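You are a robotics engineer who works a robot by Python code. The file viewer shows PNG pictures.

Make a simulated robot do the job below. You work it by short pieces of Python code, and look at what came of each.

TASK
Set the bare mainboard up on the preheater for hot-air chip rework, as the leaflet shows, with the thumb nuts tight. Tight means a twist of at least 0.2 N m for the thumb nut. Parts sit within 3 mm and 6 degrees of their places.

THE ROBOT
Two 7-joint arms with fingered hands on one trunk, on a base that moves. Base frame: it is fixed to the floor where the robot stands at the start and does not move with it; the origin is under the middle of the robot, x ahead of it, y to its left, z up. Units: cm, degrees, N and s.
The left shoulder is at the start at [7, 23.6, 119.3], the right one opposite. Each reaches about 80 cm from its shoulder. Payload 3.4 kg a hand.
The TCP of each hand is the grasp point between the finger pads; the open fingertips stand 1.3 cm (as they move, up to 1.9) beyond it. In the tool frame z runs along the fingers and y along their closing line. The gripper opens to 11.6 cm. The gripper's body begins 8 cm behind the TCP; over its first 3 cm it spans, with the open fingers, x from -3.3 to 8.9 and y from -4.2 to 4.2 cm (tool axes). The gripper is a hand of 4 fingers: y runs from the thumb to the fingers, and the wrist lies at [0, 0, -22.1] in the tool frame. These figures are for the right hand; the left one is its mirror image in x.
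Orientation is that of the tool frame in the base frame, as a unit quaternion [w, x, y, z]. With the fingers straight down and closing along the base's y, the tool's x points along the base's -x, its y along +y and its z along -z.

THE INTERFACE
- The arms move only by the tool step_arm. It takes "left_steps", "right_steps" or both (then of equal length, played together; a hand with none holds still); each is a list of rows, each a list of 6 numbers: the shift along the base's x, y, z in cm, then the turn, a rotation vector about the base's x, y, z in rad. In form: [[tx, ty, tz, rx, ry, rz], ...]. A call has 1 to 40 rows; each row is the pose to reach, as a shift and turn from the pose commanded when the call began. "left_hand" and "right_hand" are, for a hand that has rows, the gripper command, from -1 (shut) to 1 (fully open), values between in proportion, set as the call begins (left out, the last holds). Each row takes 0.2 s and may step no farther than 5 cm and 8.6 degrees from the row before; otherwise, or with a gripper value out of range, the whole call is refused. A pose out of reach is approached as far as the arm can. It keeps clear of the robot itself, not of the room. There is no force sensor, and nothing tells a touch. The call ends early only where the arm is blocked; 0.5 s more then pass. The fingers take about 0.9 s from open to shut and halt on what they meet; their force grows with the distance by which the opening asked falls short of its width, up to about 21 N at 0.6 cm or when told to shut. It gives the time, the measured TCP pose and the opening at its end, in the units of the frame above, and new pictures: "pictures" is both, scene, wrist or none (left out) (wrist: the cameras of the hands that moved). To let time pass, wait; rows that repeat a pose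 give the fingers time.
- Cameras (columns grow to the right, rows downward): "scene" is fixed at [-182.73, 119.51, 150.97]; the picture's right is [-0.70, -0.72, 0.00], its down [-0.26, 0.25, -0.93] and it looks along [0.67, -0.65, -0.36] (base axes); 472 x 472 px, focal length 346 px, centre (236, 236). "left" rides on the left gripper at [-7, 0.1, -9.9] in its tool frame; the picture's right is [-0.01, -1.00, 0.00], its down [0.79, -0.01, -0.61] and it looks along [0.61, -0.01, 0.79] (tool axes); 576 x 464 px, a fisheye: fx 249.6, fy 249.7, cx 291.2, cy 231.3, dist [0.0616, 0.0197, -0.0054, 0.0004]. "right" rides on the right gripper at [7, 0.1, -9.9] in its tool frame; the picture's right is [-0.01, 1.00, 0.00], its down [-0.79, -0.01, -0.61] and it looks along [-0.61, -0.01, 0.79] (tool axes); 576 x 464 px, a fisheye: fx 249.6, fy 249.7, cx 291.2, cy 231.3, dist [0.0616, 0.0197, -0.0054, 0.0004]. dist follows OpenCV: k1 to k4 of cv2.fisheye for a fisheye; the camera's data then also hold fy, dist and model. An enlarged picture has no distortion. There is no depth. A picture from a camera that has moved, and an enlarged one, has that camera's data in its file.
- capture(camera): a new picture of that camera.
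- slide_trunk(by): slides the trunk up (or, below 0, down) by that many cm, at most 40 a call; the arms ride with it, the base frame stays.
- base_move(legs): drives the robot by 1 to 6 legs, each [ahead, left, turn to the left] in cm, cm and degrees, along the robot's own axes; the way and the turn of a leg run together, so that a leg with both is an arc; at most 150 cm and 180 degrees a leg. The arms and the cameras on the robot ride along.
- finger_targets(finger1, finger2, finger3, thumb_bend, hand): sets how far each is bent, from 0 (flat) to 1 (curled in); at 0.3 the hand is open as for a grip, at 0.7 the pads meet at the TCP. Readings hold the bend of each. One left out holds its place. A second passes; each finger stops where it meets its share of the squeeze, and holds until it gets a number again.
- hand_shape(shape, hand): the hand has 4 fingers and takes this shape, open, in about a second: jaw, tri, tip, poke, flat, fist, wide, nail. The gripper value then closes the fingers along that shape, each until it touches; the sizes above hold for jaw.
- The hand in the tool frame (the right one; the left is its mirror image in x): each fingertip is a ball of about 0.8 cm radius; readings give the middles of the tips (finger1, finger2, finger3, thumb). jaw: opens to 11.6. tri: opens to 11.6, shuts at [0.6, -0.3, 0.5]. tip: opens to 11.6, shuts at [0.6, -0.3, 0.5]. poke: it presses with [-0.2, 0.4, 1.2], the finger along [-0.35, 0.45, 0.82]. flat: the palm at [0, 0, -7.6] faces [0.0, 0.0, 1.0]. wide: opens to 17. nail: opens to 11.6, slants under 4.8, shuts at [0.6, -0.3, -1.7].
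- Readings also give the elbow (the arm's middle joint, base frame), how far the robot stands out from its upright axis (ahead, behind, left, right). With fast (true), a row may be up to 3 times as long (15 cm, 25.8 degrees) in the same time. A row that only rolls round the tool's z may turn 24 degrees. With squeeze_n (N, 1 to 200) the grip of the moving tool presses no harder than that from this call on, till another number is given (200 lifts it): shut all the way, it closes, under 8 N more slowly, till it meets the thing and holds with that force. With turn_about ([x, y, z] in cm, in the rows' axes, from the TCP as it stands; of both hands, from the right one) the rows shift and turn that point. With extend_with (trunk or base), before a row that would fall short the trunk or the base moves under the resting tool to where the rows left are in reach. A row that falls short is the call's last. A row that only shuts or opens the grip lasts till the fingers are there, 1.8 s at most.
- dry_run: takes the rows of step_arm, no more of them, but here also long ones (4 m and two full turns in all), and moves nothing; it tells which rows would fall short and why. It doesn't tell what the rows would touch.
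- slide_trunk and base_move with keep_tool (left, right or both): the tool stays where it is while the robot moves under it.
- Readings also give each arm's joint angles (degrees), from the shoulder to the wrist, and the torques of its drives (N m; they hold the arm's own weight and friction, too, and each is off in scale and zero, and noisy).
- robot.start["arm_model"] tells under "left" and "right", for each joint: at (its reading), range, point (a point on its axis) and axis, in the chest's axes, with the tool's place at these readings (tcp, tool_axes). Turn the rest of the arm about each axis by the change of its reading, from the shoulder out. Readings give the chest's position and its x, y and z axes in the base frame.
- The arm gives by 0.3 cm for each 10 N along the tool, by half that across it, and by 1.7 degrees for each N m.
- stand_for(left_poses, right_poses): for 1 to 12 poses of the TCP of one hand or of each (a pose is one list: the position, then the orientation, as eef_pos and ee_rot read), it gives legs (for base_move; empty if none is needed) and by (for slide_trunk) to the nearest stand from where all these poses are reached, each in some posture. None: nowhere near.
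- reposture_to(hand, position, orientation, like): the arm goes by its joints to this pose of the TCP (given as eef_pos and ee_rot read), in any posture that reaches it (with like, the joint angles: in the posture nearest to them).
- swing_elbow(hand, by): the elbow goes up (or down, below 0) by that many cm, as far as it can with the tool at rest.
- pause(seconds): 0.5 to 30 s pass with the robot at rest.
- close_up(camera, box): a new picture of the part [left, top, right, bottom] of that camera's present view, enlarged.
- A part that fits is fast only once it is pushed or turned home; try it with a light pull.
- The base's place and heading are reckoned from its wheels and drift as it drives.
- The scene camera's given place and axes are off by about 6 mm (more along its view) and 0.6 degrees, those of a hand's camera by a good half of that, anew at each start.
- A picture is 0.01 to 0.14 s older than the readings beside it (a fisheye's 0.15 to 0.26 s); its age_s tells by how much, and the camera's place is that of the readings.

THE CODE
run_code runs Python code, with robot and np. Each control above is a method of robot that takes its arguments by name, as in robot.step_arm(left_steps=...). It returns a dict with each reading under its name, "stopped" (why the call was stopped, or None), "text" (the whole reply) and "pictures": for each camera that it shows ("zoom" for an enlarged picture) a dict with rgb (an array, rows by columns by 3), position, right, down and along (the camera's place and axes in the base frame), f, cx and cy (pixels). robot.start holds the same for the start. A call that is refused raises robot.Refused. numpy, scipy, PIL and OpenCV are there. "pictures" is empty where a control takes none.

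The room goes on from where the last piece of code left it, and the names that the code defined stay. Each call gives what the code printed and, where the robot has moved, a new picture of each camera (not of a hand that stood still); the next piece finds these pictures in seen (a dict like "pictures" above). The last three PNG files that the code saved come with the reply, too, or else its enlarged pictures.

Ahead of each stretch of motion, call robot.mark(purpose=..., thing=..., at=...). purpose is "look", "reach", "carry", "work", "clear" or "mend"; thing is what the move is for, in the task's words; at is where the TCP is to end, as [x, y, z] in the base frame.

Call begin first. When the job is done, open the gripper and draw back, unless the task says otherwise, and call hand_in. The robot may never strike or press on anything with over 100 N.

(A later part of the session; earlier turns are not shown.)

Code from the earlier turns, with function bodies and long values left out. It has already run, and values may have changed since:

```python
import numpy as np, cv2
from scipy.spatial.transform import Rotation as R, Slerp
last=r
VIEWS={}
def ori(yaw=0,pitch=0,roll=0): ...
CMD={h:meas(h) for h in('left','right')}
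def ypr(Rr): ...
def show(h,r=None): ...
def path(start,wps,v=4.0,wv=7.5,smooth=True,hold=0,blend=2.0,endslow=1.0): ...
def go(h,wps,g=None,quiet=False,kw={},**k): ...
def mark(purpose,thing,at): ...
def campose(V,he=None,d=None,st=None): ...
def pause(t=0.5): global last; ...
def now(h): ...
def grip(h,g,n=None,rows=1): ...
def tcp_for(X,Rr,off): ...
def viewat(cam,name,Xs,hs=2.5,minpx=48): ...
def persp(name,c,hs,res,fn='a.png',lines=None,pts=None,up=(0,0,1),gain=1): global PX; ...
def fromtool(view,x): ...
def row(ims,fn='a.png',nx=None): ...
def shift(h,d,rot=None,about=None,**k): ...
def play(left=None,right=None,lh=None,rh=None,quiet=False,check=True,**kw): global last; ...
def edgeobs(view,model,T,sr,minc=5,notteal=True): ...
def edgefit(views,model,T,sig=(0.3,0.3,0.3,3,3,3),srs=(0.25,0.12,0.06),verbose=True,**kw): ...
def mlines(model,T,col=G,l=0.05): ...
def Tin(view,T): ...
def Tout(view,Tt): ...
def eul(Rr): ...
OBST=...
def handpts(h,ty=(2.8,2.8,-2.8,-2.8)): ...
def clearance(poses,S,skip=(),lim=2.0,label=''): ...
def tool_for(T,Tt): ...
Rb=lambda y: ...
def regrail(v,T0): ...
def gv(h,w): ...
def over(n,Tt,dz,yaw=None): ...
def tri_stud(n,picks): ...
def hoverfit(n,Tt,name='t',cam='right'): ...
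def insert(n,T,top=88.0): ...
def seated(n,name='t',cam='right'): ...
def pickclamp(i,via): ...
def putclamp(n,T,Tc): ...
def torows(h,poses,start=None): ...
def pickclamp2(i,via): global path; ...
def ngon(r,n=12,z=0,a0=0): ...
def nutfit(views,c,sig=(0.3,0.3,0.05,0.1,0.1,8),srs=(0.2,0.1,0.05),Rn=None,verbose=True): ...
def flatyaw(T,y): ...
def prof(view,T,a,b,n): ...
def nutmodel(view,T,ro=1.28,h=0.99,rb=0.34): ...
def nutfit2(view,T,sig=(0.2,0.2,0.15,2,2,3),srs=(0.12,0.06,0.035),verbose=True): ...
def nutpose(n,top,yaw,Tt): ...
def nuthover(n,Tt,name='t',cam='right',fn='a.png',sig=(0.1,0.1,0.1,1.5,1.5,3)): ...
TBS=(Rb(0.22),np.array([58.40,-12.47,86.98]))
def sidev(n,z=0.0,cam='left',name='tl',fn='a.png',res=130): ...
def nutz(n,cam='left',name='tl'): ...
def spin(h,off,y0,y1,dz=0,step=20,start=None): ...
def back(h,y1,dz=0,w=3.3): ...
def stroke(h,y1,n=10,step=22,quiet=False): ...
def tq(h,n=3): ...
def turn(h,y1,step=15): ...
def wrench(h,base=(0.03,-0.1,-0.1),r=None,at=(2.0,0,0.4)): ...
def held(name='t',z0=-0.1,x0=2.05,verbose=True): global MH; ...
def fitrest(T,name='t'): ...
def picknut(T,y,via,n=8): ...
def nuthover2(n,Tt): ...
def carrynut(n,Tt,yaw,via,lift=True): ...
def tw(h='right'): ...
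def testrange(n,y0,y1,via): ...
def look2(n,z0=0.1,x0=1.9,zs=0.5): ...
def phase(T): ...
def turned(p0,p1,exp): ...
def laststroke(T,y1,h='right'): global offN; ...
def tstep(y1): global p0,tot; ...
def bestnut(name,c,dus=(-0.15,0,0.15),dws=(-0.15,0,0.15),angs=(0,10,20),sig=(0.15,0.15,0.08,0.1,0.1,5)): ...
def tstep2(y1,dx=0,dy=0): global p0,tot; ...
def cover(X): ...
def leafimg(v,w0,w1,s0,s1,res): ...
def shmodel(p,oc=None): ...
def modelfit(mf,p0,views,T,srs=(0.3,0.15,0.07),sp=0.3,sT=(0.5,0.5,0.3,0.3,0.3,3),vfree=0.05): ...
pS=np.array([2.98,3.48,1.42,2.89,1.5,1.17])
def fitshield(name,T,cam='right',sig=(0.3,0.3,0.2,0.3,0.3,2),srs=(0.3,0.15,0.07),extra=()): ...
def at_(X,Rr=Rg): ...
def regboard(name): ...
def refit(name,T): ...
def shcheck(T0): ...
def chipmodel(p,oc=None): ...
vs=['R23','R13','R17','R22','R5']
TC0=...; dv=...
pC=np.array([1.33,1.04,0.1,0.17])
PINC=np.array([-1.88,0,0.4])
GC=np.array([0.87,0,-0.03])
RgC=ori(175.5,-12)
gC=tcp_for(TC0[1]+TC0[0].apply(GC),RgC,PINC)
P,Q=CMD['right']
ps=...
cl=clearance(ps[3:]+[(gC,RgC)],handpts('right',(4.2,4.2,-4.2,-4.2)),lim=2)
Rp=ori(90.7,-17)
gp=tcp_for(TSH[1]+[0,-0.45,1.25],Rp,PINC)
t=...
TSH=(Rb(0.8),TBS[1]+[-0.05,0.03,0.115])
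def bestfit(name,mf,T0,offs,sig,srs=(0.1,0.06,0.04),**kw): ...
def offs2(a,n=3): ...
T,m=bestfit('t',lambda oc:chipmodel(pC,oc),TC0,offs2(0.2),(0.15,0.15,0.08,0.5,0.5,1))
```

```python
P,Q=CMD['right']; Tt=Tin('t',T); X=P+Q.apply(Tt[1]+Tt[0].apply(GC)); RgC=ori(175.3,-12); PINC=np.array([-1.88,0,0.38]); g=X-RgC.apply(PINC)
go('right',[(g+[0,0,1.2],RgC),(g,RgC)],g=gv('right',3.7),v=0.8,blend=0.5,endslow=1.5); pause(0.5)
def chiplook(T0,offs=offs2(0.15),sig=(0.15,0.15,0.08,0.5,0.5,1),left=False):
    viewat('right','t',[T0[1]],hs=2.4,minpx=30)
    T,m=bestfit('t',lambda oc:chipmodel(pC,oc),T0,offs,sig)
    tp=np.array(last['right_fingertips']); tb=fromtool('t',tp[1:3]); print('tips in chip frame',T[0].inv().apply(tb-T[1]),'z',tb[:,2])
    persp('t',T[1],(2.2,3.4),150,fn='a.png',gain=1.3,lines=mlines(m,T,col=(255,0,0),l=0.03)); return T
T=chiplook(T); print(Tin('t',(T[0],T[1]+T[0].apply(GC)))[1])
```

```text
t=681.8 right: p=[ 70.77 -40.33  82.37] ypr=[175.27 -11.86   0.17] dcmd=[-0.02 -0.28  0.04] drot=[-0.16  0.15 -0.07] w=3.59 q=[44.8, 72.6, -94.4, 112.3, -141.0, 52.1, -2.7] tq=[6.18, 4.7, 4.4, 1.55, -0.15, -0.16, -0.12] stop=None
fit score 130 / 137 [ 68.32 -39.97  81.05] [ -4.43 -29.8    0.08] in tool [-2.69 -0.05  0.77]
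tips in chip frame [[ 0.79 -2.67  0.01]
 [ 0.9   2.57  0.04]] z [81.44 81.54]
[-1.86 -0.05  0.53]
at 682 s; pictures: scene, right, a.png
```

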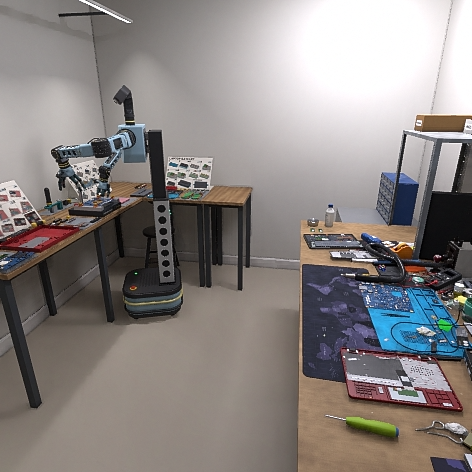

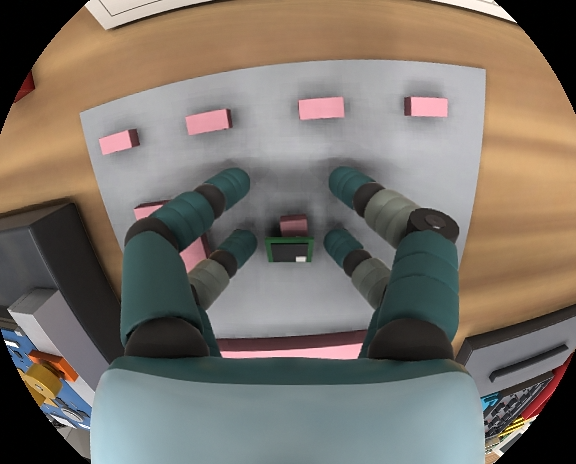

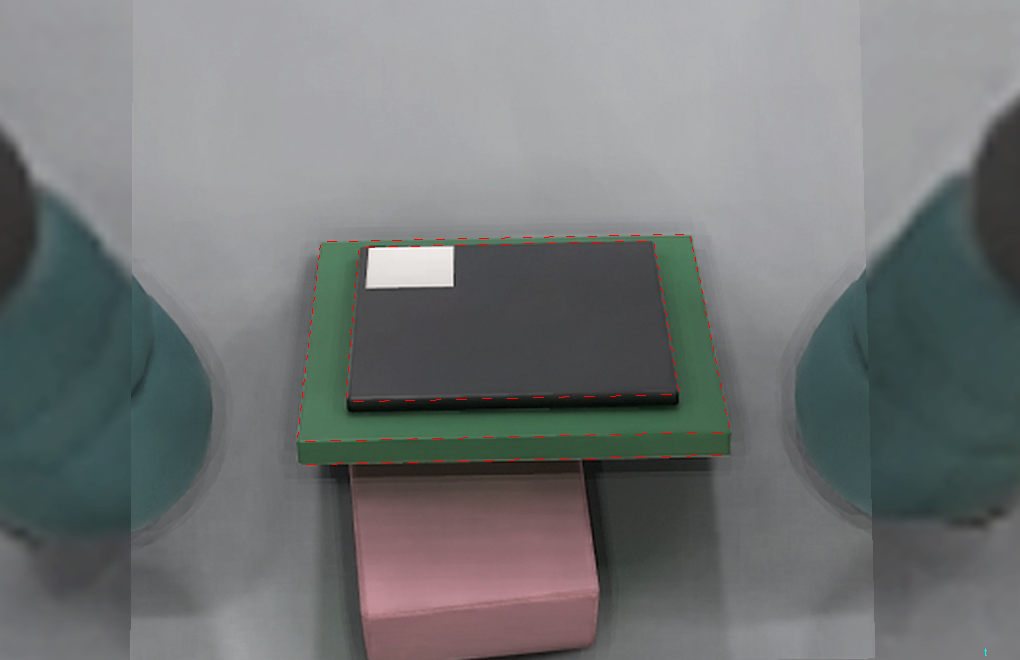

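```python
go('right',[shift('right',[0.02,0.03,-0.11])],v=0.2,quiet=True)
grip('right',-1,3); pause(0.7); print(last['right_fingertips']); show('right')
viewat('right','t',[T[1]+[0,1.5,0],T[1]+[0,-1.5,0]],hs=2.4,minpx=30)
T=chiplook(T,sig=(0.15,0.15,0.1,2,2,2)); print(Tin('t',(T[0],T[1]+T[0].apply(GC)))[1])
```

```text
grip 0.48 [[1.87, 0.71, 0.5], [-1.88, 2.02, 0.47], [-1.92, -2.01, 0.47], [1.82, -0.62, 0.44]] [0.7, 0.62, 0.62, 0.7] None
[[1.87, 0.71, 0.5], [-1.88, 2.02, 0.47], [-1.92, -2.01, 0.47], [1.82, -0.62, 0.44]]
t=685.9 right: p=[ 70.83 -40.43  82.16] ypr=[175.27 -11.97   0.2 ] dcmd=[ 0.02 -0.42 -0.06] drot=[-0.2   0.05 -0.07] w=0.49 q=[44.7, 72.3, -94.4, 111.9, -141.1, 52.0, -2.7] tq=[6.36, 5.25, 4.27, 1.66, -0.05, -0.09, -0.14] stop=None
fit score 82 / 137 [ 68.13 -39.97  81.12] [ -4.16 -27.04   0.09] in tool [-2.74  0.02  0.57]
tips in chip frame [[ 0.84 -2.01 -0.11]
 [ 0.84  2.02 -0.14]] z [81.4  81.39]
[-1.89  0.01  0.37]
at 686 s; pictures: scene, right, a.png
```

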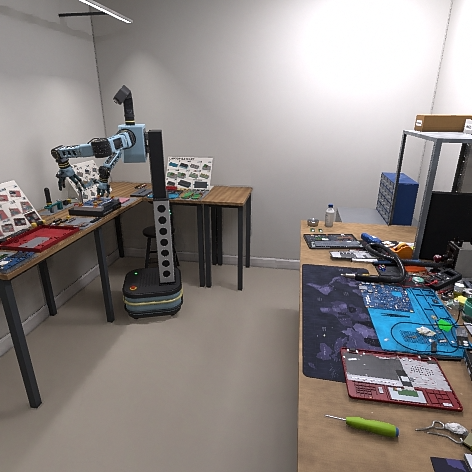

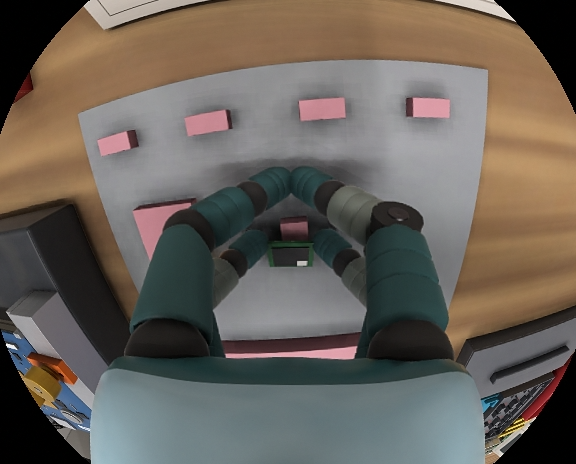

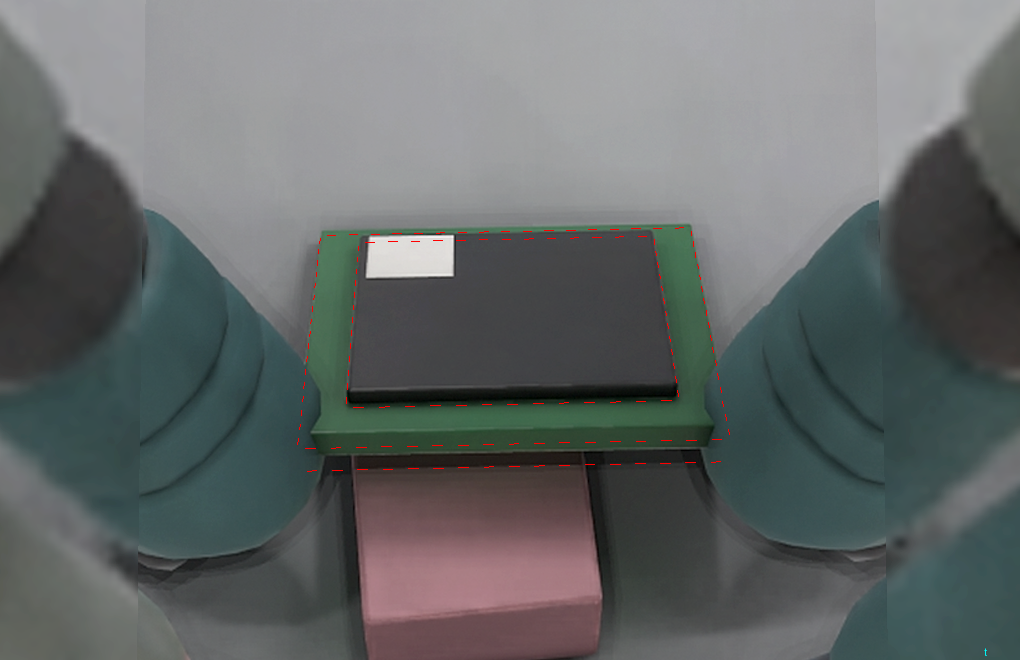

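```python
def chiplook(T0,offs=None,sig=(0.15,0.15,0.08,0.5,0.5,1),fn='a.png'):
    P,Q=now('right'); viewat('right','t',[T0[1]+Q.apply([0,y,0]) for y in(0,1.6,-1.6)],hs=2.2,minpx=30)
    if offs is None: offs=[Q.apply([x,y,0]) for x in(-0.24,-0.12,0,0.12,0.24) for y in(-0.1,0.1)]
    T,m=bestfit('t',lambda oc:chipmodel(pC,oc),T0,offs,sig)
    tp=np.array(last['right_fingertips']); tb=fromtool('t',tp[1:3]); print('tips in chip frame',T[0].inv().apply(tb-T[1]),'z',tb[:,2])
    o=campose(VIEWS['t'])[0]; cs=[]
    for b in tb:
        d=(b-o)/np.linalg.norm(b-o); e1=np.cross(d,[0,0,1]); e1/=np.linalg.norm(e1); e2=np.cross(d,e1); cs.append(([b+0.8*(e1*np.cos(a)+e2*np.sin(a)) for a in np.linspace(0,6.3,40)],(255,255,0)))
    persp('t',T[1],(2.2,3.4),150,fn=fn,gain=1.3,lines=mlines(m,T,col=(255,0,0),l=0.03)+cs); return T
T=chiplook((TC0[0],np.array([68.2,-39.97,81.05])),sig=(0.15,0.15,0.1,1,1,1))
```

```text
fit score 115 / 137 [ 68.04 -39.96  81.1 ] [ -4.2  -28.4    0.07] in tool [-2.83  0.02  0.57]
tips in chip frame [[ 0.92 -2.01 -0.16]
 [ 0.92  2.02 -0.18]] z [81.4  81.39]
at 686 s; pictures: a.png
```

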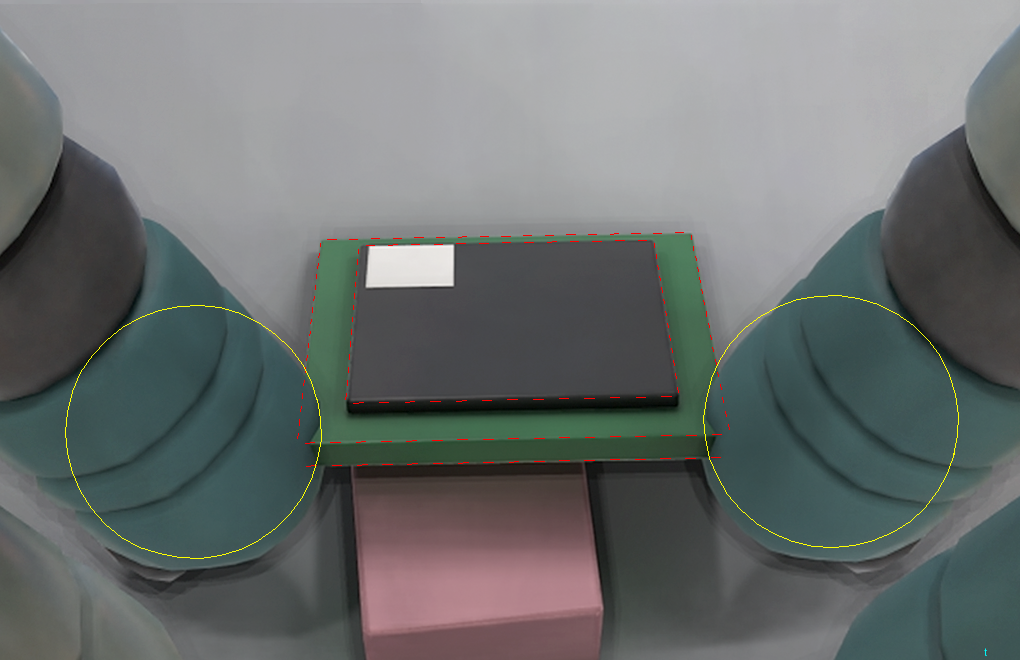

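```python
Tt=Tin('t',T); P,Q=CMD['right']; mark('carry','chip',gp)
go('right',[(P+[0,0,1.5],Q)],v=0.6); pause(0.5); print(last['right_fingertips'])
T=chiplook(Tout(now('right'),Tt),sig=(0.15,0.15,0.15,3,3,3))
```

```text
t=687.3 right: p=[ 70.83 -40.31  83.71] ypr=[175.27 -11.86   0.17] dcmd=[ 0.02 -0.3  -0.01] drot=[-0.16  0.15 -0.07] w=0.49 q=[45.7, 74.1, -93.5, 114.7, -139.8, 53.7, -3.5] tq=[7.52, 5.82, 4.21, 1.73, -0.03, -0.05, -0.18] stop=None
[[1.87, 0.71, 0.5], [-1.88, 2.02, 0.47], [-1.92, -2.01, 0.47], [1.82, -0.62, 0.44]]
fit score 107 / 137 [ 68.1  -39.82  82.54] [ -4.13 -29.73   0.24] in tool [-2.84  0.02  0.61]
tips in chip frame [[ 0.94 -2.01 -0.15]
 [ 0.94  2.02 -0.17]] z [82.87 82.86]
at 688 s; pictures: scene, right, a.png
```

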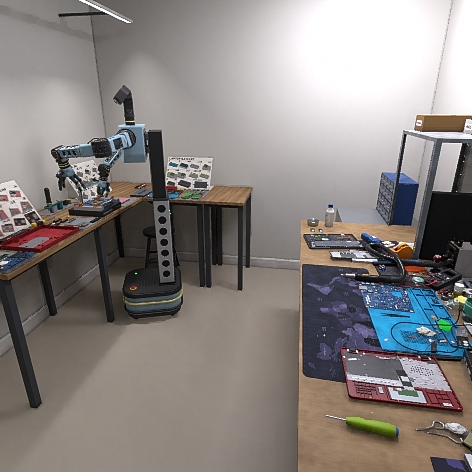

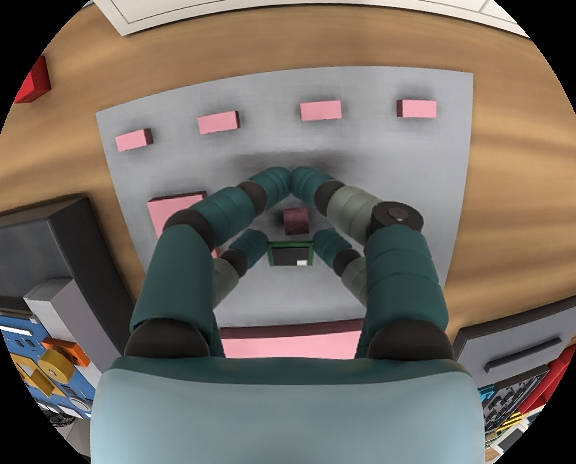

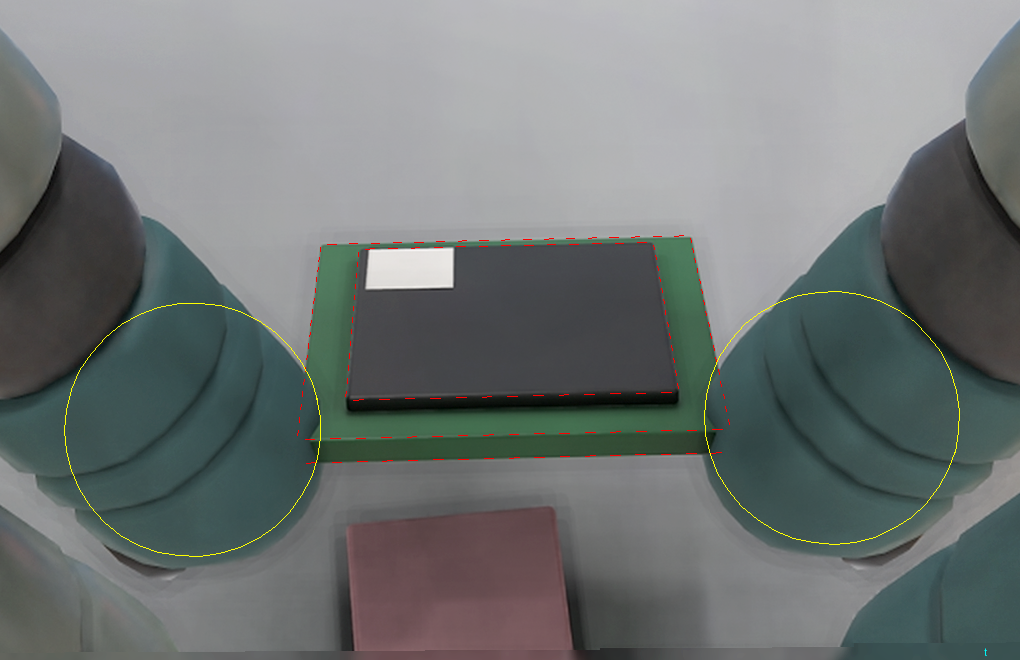

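```python
Tt=Tin('t',T); LOW=np.array([-1.33,0,-0.17])
def chipgoal(TSh,gap,hz,tilt=30):
    Rc=TSh[0]*R.from_euler('ZY',[-90,-tilt],degrees=True); X=TSh[1]+TSh[0].apply([0,1.42-gap,-0.115+hz]); return (Rc,X-Rc.apply(LOW))
hv=tool_for(chipgoal(TSH,0.2,0.9),Tt); print(hv[0],ypr(hv[1]))
P,Q=CMD['right']
ps=path(CMD['right'],[([69.5,-38,91.5],ori(160,-12)),([62.5,-25,93],ori(120,-12)),(hv[0]+[0,0,2.5],hv[1]),hv],v=2.8,wv=7,blend=2.0,endslow=1.8)
clearance(ps,handpts('right',(0.7,2,-2,-0.7)),lim=2,skip=('shield',)); clearance(ps,np.array([[*(Tt[1]+Tt[0].apply([x,y,0])),0.2] for x in(-1.3,0,1.3) for y in(-1.3,0,1.3)]),lim=2,skip=('shield',))
play(right=ps); pause(0.5)
def chipcheck(Tt,sig=(0.12,0.12,0.12,2,2,2)):
    P,Q=now('right'); T0=Tout((P,Q),Tt)
    viewat('right','t',[T0[1]]+[TSH[1]+x for x in([2,2,0],[-2,2,0],[2,-2,0],[-2,-2,0])]+[TBS[1]+x for x in([5,5,0],[6,-3,0],[-6,-3,0],[0,8,0],[-5,5,0],[6,-8,0],[-5,-7,0])],hs=2.2,minpx=30)
    Ts,ms=bestfit('t',lambda oc:shmodel(pS,oc),TSH,offs2(0.15),(0.2,0.2,0.15,0.2,0.2,0.3))
    T,m=bestfit('t',lambda oc:chipmodel(pC,oc),T0,[Q.apply([x,y,0]) for x in(-0.1,0,0.1) for y in(-0.07,0.07)],sig)
    rel=lambda X:Ts[0].inv().apply(X-Ts[1])+[0,0,0.115]
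    cs=np.array([rel(T[1]+T[0].apply([-1.33,y,-0.17])) for y in(1.33,-1.33)])
    print('>>> low corners (window +-1.42, z over board)',cs,'mid',cs.mean(0),'chip rel',eul(Ts[0].inv()*T[0]),'centre',rel(T[1]))
    persp('t',(T[1]+Ts[1])/2,(3.2,4.2),120,fn='a.png',gain=1.3,lines=mlines(m,T,col=(255,0,0),l=0.03)+mlines(ms,Ts))
    viewat('left','tl',[T[1]],hs=4,minpx=30); persp('tl',Ts[1]+[0,0,0.6],(2.6,4),130,fn='b.png',gain=1.3)
    return T,Ts
T,Ts=chipcheck(Tt)
```

```text
[ 58.37 -14.94  89.88] [ 90.08 -12.13   0.2 ]
 clearances (cm,row): {}
 clearances (cm,row): {'nFR': (1.55, 7)}
t=691.7 right: p=[ 58.28 -15.05  89.99] ypr=[ 90.44 -12.27   0.32] dcmd=[-0.09 -0.11  0.11] drot=[-0.14  0.12  0.33] w=0.49 q=[50.6, 21.8, -86.7, 104.4, -125.3, 99.5, 103.1] tq=[9.32, -0.42, 4.72, 2.66, 0.04, 0.01, -0.2] stop=None
fit score 84 / 230 [ 58.39 -12.61  87.2 ] [ 0.68  0.01 -0.01] in tool [-3.04 -0.01  2.24]
fit score 87 / 137 [ 58.38 -12.35  88.78] [-90.35 -26.71   1.01] in tool [-2.96  0.    0.64]
>>> low corners (window +-1.42, z over board) [[ 1.34  1.36  0.96]
 [-1.31  1.38  0.92]] mid [0.02 1.37 0.94] chip rel [-91.04 -26.7    1.02] centre [-0.01  0.26  1.69]
at 692 s; pictures: scene, right, a.png, b.png
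```

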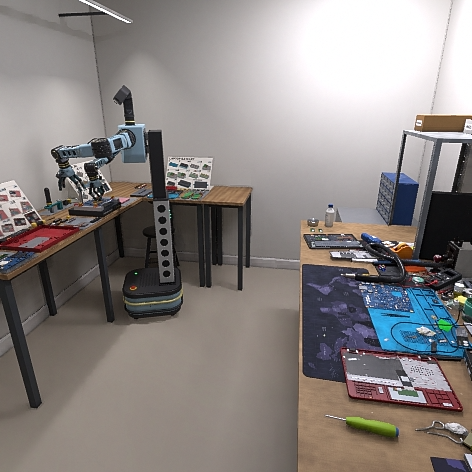

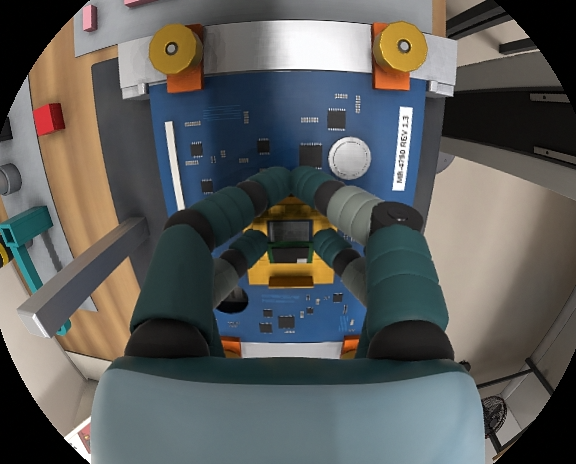

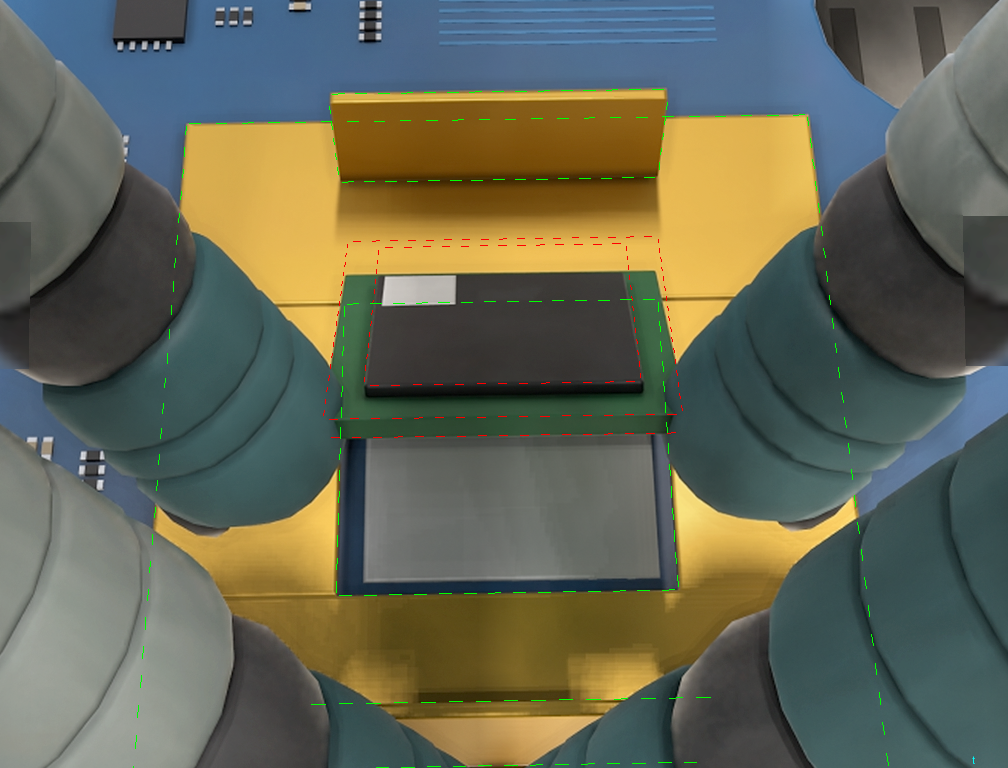

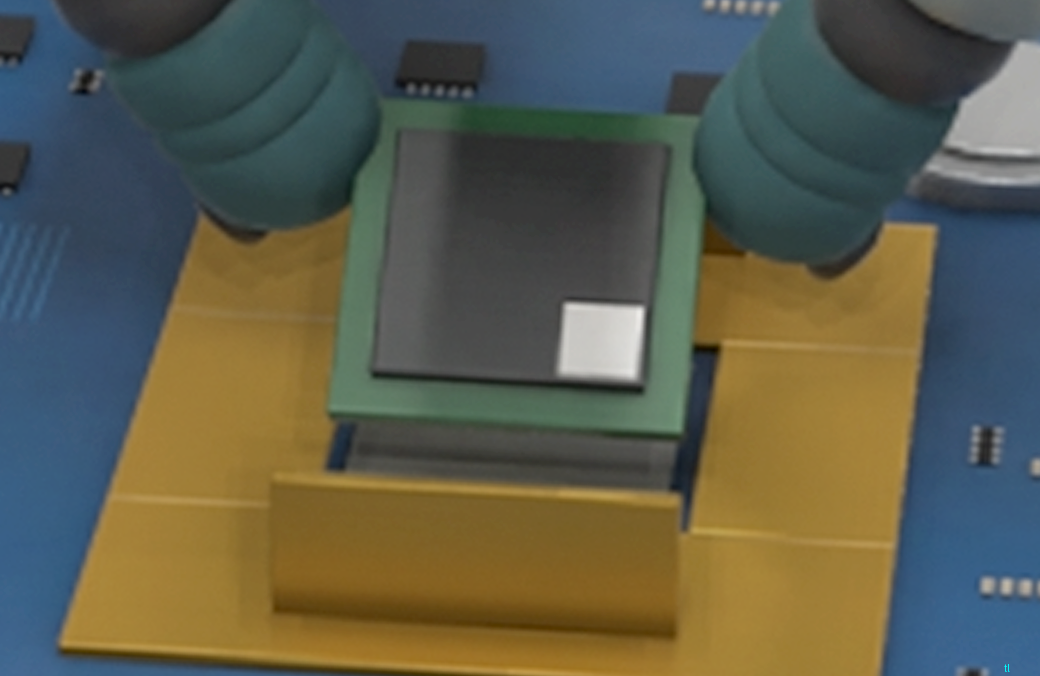

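```python
PIV=np.array([1.05,0,-0.08])
def tilted(T,a):
    Rr=T[0]*R.from_euler('y',-a,degrees=True); return (Rr,T[1]+T[0].apply(PIV)-Rr.apply(PIV))
def score(name,m,T,**kw):
    Y_=T[0].apply([k[0] for k in m])+T[1]; ok,o_,N,Y=edgeobs(name,m,T,0.04,**kw); return (ok&(np.abs(((Y_-o_)*N).sum(1))<0.015)).sum()
def chipcheck(Tt,tilts=(0,2,4,6,8),new=True):
    P,Q=now('right'); T0=Tout((P,Q),Tt)
    if new:
        viewat('right','t',[T0[1]]+[TSH[1]+x for x in([2,2,0],[-2,2,0],[2,-2,0],[-2,-2,0])],hs=2.2,minpx=30)
        viewat('left','tl',[T0[1]],hs=4,minpx=30)
    for v in('t','tl'):
        VIEWS[v]['d']=np.zeros(6); Ts,ms=bestfit(v,lambda oc:shmodel(pS,oc),TSH,offs2(0.15),(0.2,0.2,0.15,0.2,0.2,0.3)); VIEWS[v]['d']=np.r_[TSH[1]-Ts[1],0,0,0]
        if v=='t': Rs=Ts[0]
    Ts=(Rs,TSH[1]); T0=Tout('t',Tt); best=None
    for a in tilts:
      for dx in(-0.08,0.08):
        T=tilted(T0,a); T=(T[0],T[1]+Q.apply([dx,0,0])); m=chipmodel(pC,T[0].inv().apply(campose(VIEWS['t'])[0]-T[1])); T=edgefit('t',m,T,sig=(0.1,0.1,0.1,1.5,1.5,1.5),srs=(0.08,0.05,0.04),verbose=False); sc=score('t',m,T)
        if best is None or sc>best[0]: best=(sc,T,m)
    sc,T,m=best; print('score',sc,len(m)); m0=chipmodel(pC)
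    T2=edgefit(['t','tl'],m0,T,sig=(0.1,0.1,0.1,1.5,1.5,1.5),srs=(0.1,0.06,0.04))
    rel=lambda X:Ts[0].inv().apply(X-Ts[1])+[0,0,0.115]
    for lab,TT in(('right',T),('both',T2)):
        cs=np.array([rel(TT[1]+TT[0].apply([-1.33,y,-0.17])) for y in(1.33,-1.33)])
        print(lab,'>>> low corners',cs.tolist().__repr__()[:0],np.round(cs[0],2),np.round(cs[1],2),'mid',cs.mean(0),'chip rel',eul(Ts[0].inv()*TT[0]),'centre',rel(TT[1]))
    ms=shmodel(pS)
    persp('t',(T[1]+Ts[1])/2,(2.6,4.0),130,fn='a.png',gain=1.3,lines=mlines(m,T,col=(255,0,0),l=0.03)+mlines(ms,Ts))
    persp('tl',Ts[1]+[0,0,0.6],(2.6,4),130,fn='b.png',gain=1.3,lines=mlines(m0,T2,col=(255,0,0),l=0.03)+mlines(ms,TSH))
    return T,T2
T,T2=chipcheck(Tt,new=False)
```

```text
fit score 84 / 230 [ 58.39 -12.61  87.2 ] [ 0.68  0.01 -0.01] in tool [-3.04 -0.01  2.24]
fit score 133 / 240 [ 58.34 -12.28  87.23] [ 0.76  0.01 -0.14] in tool [26.03 -4.67 24.77]
score 106 137
edgefit dx [-0.    0.02 -0.03  0.04 -0.   -0.03] +- [0.   0.01 0.01 0.26 0.38 0.35] inl 199/203/240 rms 0.012
right >>> low corners  [1.32 1.14 0.78] [-1.34  1.14  0.77] mid [-0.01  1.14  0.78] chip rel [-90.21 -33.87   0.24] centre [-0.02  0.13  1.66]
both >>> low corners  [1.32 1.15 0.75] [-1.34  1.16  0.74] mid [-0.01  1.15  0.75] chip rel [-90.24 -33.84   0.25] centre [-0.02  0.14  1.63]
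at 692 s; pictures: a.png, b.png
```

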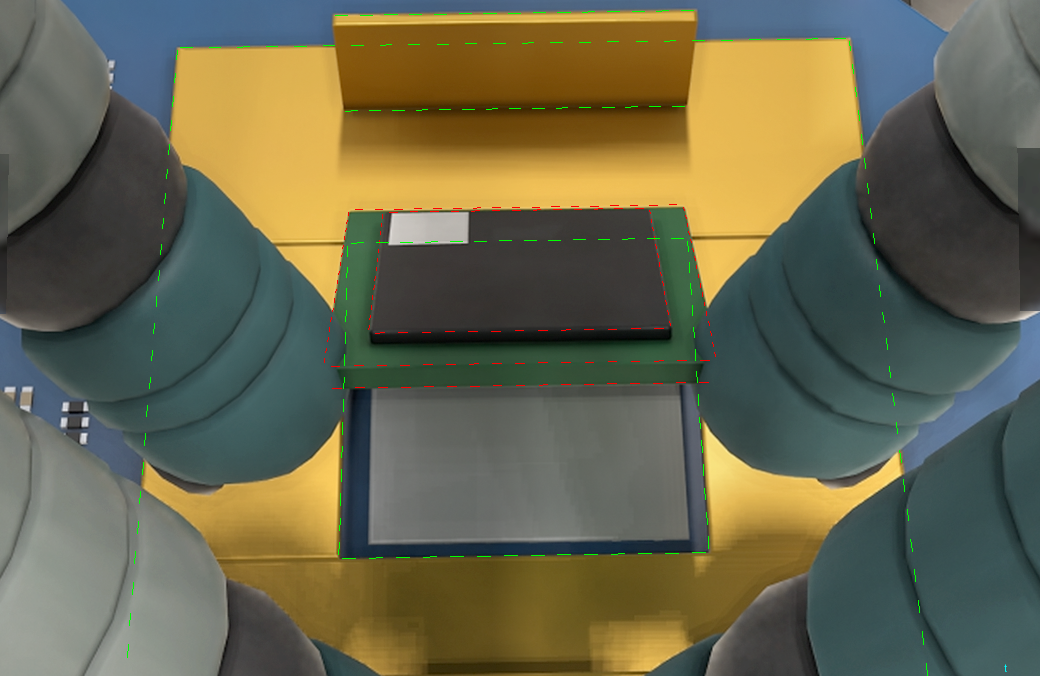

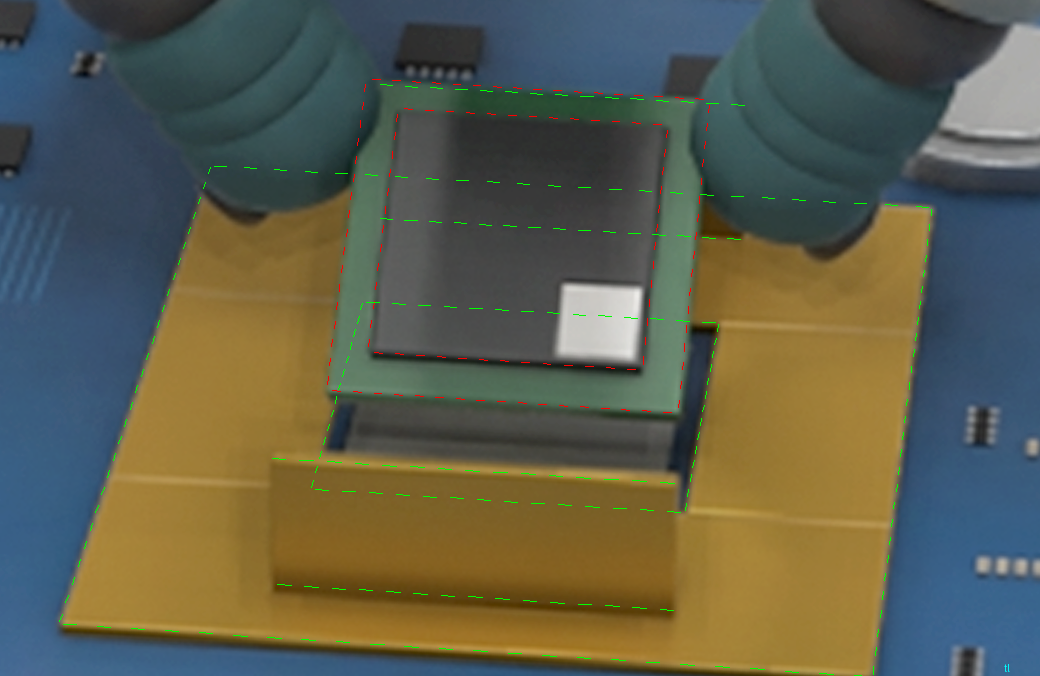

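```python
Tt=Tin('t',T2)
go('right',[shift('right',[0.01,0.04,-0.74])],v=0.25,endslow=1.5); pause(0.5)
T,T2=chipcheck(Tt,tilts=(-4,-2,0,2,4))
```

```text
t=693.8 right: p=[ 58.39 -14.97  89.17] ypr=[ 90.44 -12.27   0.32] dcmd=[ 0.01 -0.07  0.03] drot=[-0.14  0.12  0.33] w=0.49 q=[50.1, 21.7, -87.1, 103.3, -126.0, 98.5, 102.5] tq=[10.25, -1.5, 5.18, 2.4, 0.14, 0.07, -0.15] stop=None
fit score 107 / 230 [ 58.32 -12.47  87.12] [ 0.8  -0.02  0.05] in tool [-2.88  0.09  1.51]
fit score 138 / 240 [ 58.35 -12.28  87.22] [ 0.72 -0.04 -0.05] in tool [26.03 -4.68 24.77]
score 100 137
edgefit dx [-0.   -0.06  0.09 -0.17  0.31  0.15] +- [0.   0.01 0.01 0.23 0.38 0.32] inl 190/212/240 rms 0.013
right >>> low corners  [1.41 1.3  0.05] [-1.25  1.3   0.04] mid [0.08 1.3  0.05] chip rel [-90.12 -30.29   0.17] centre [0.08 0.23 0.86]
both >>> low corners  [1.4  1.24 0.13] [-1.26  1.23  0.14] mid [0.07 1.24 0.14] chip rel [-89.79 -30.45  -0.19] centre [0.08 0.18 0.96]
at 694 s; pictures: scene, right, a.png, b.png
```

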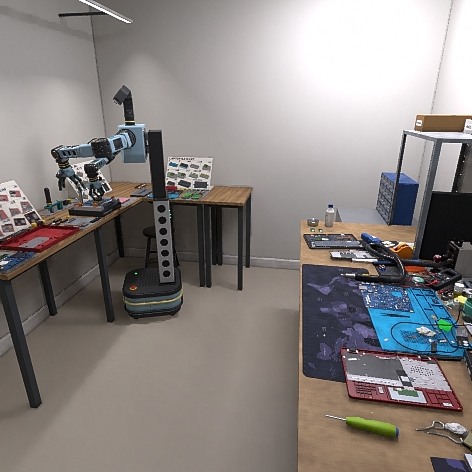

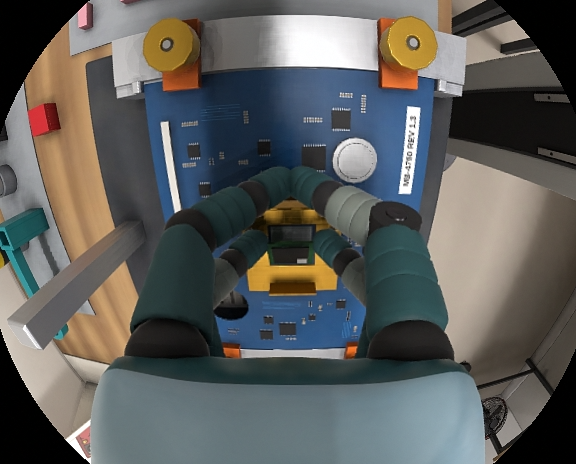

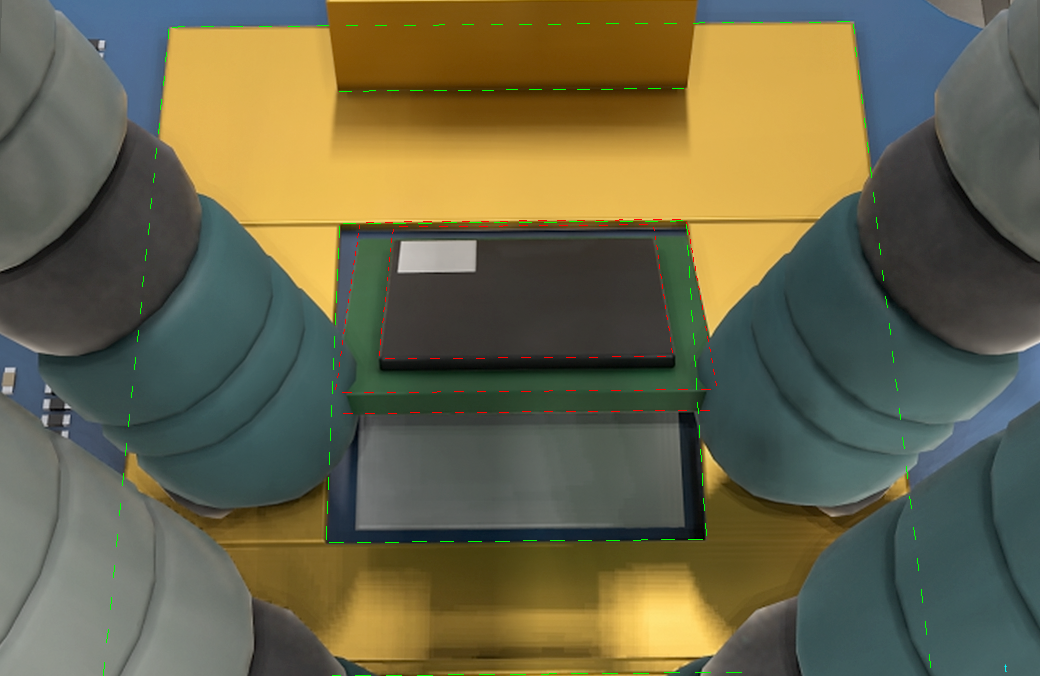

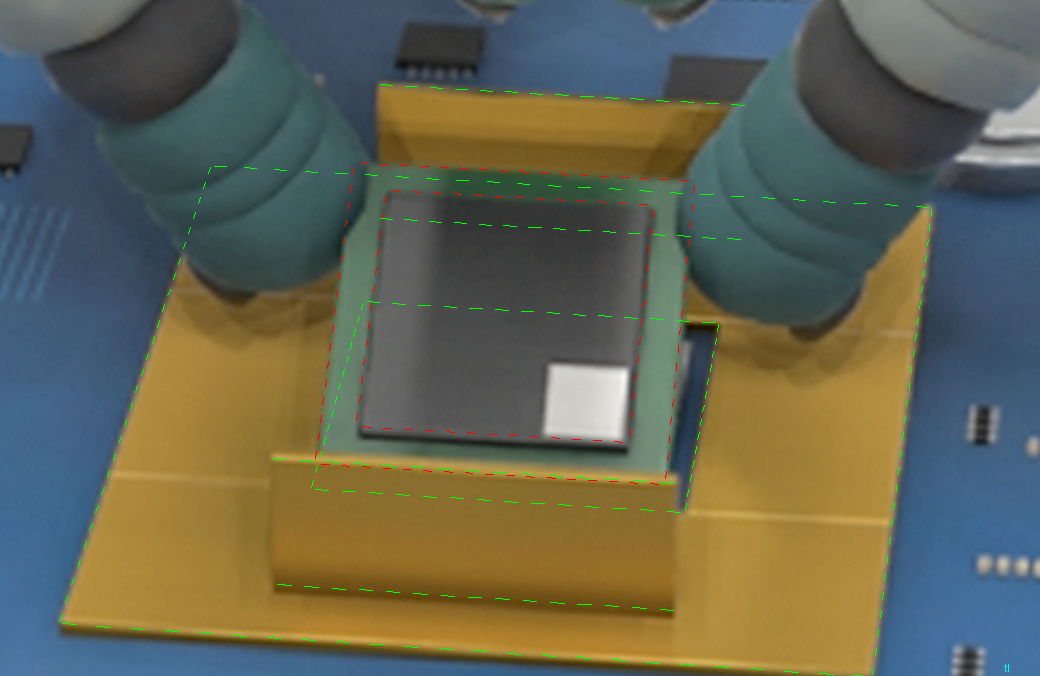

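```python
go('right',[shift('right',[-0.08,0.03,0.0]),shift('right',[-0.08,0.06,-0.12])],v=0.1,blend=0.02); pause(0.5)
T,T2=chipcheck(Tt,tilts=(-4,-2,0,2,4)); persp('t',TSH[1]+[0,0.6,0.2],(1.8,2.4),220,fn='a.png',gain=1.3); wrench('right')
```

```text
t=695.6 right: p=[ 58.31 -14.99  89.01] ypr=[ 90.44 -12.27   0.32] dcmd=[ 0.01 -0.15 -0.01] drot=[-0.14  0.12  0.33] w=0.49 q=[50.0, 21.4, -87.3, 102.9, -126.1, 98.3, 102.5] tq=[9.34, -1.23, 4.71, 2.77, 0.02, 0.0, -0.15] stop=None
fit score 97 / 230 [ 58.42 -12.52  87.08] [ 0.7  -0.    0.02] in tool [-2.75  0.03  1.35]
fit score 135 / 240 [ 58.34 -12.25  87.23] [ 0.7   0.   -0.05] in tool [26.01 -4.68 24.76]
score 100 137
edgefit dx [ 0.    0.01 -0.01  0.07  0.08  0.11] +- [0.   0.01 0.01 0.24 0.41 0.32] inl 173/196/240 rms 0.012
right >>> low corners  [1.35 1.34 0.03] [-1.31  1.34  0.02] mid [0.02 1.34 0.03] chip rel [-90.03 -28.93   0.15] centre [0.02 0.26 0.82]
both >>> low corners  [1.35 1.35 0.02] [-1.31  1.35  0.01] mid [0.02 1.35 0.02] chip rel [-89.88 -28.86   0.06] centre [0.02 0.27 0.81]
hand on nut: Fx 0.7 Fy 0.1 N, twist -0.002 Nm
at 696 s; pictures: scene, b.png, a.png
```

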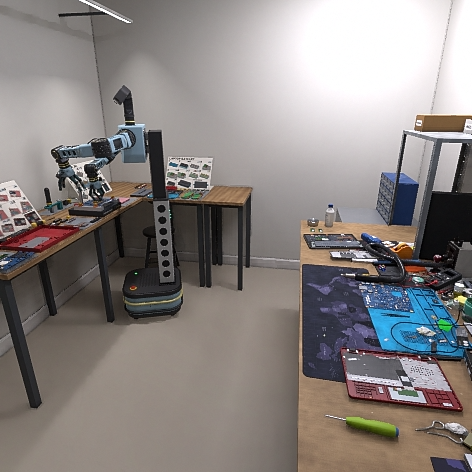

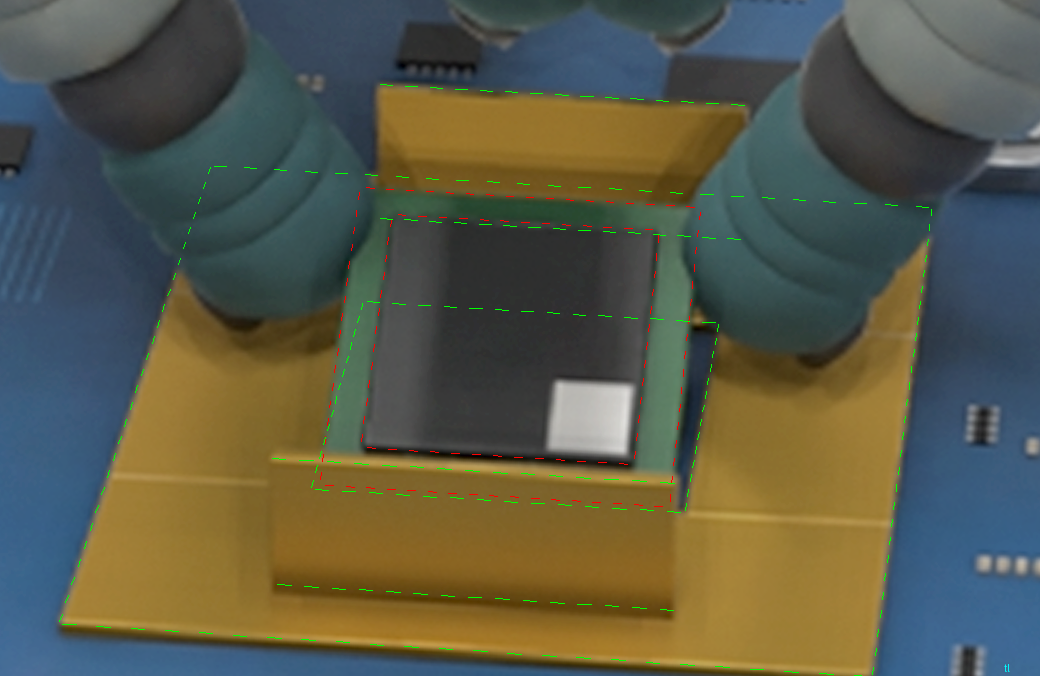

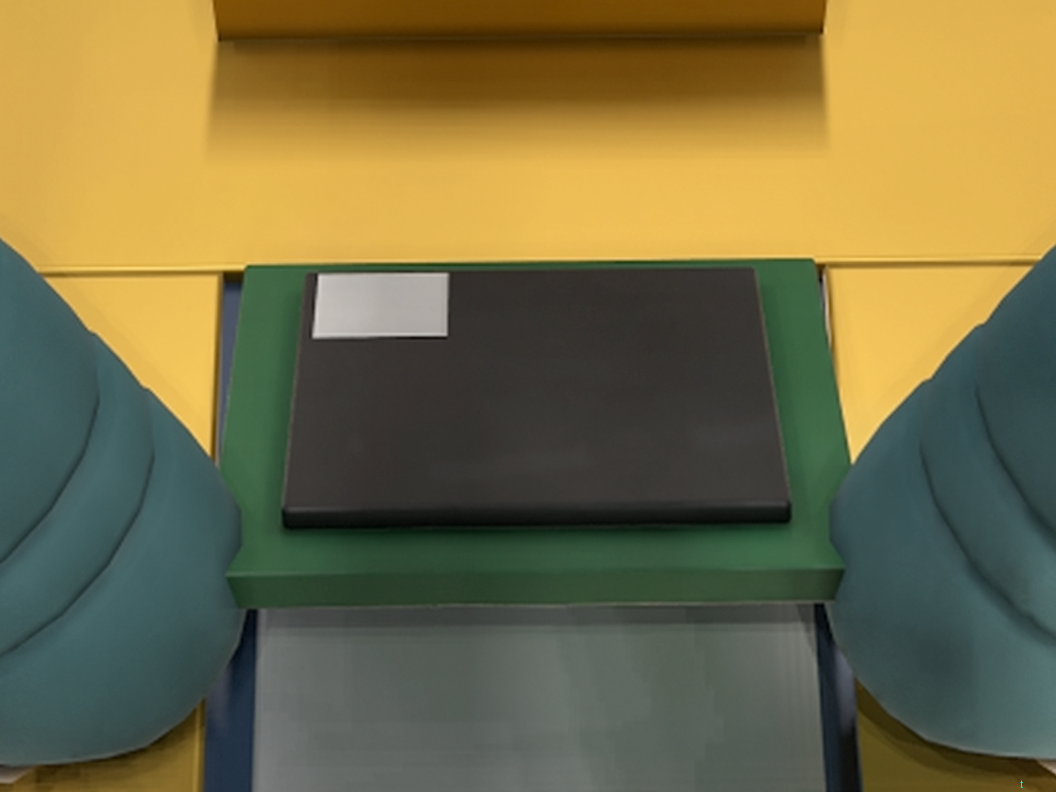

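```python
mark('clear','chip',CMD['right'][0]+[0,0,4])
grip('right',gv('right',3.6)); pause(0.5); print(last['right_fingertips'])
def chipfinal():
    viewat('right','t',[TSH[1]]+[TSH[1]+x for x in([2,2,0],[-2,2,0],[2,-2,0],[-2,-2,0])],hs=2.2,minpx=30); viewat('left','tl',[TSH[1]],hs=4,minpx=30)
    for v in('t','tl'):
        Ts,ms=bestfit(v,lambda oc:shmodel(pS,oc),TSH,offs2(0.15),(0.2,0.2,0.15,0.2,0.2,0.3)); VIEWS[v]['d']=np.r_[TSH[1]-Ts[1],0,0,0]
    T,m=bestfit('t',lambda oc:chipmodel(pC),(TSH[0]*Rb(-90),TSH[1]+[0,0,0.055]),offs2(0.1),(0.1,0.1,0.1,2,2,2)); print('chip rel',TSH[0].inv().apply(T[1]-TSH[1])+[0,0,0.115],eul(TSH[0].inv()*T[0]))
    persp('t',TSH[1],(2.2,2.8),180,fn='a.png',gain=1.3,lines=mlines(m,T,col=(255,0,0),l=0.02)); persp('tl',TSH[1],(2.2,3.2),150,fn='b.png',gain=1.3)
chipfinal()
```

```text
grip 3.54 [[1.87, 2.45, 0.39], [-1.92, 2.63, 0.52], [-1.96, -2.61, 0.4], [1.86, -2.61, 0.59]] [0.58, 0.57, 0.58, 0.58] None
[[1.85, 2.64, 0.51], [-1.92, 2.63, 0.52], [-1.96, -2.61, 0.4], [1.86, -2.61, 0.59]]
fit score 135 / 230 [ 58.42 -12.52  87.09] [ 0.72  0.03 -0.03] in tool [-2.74  0.03  1.34]
fit score 141 / 240 [ 58.35 -12.26  87.23] [ 0.67  0.01 -0.1 ] in tool [26.02 -4.68 24.76]
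fit score 87 / 120 [ 58.37 -12.42  87.19] [-89.14   0.82   0.1 ] in tool [-2.75  0.01  1.25]
chip rel [0.02 0.02 0.21] [-89.94   0.82   0.1 ]
at 698 s; pictures: scene, right, a.png, b.png
```

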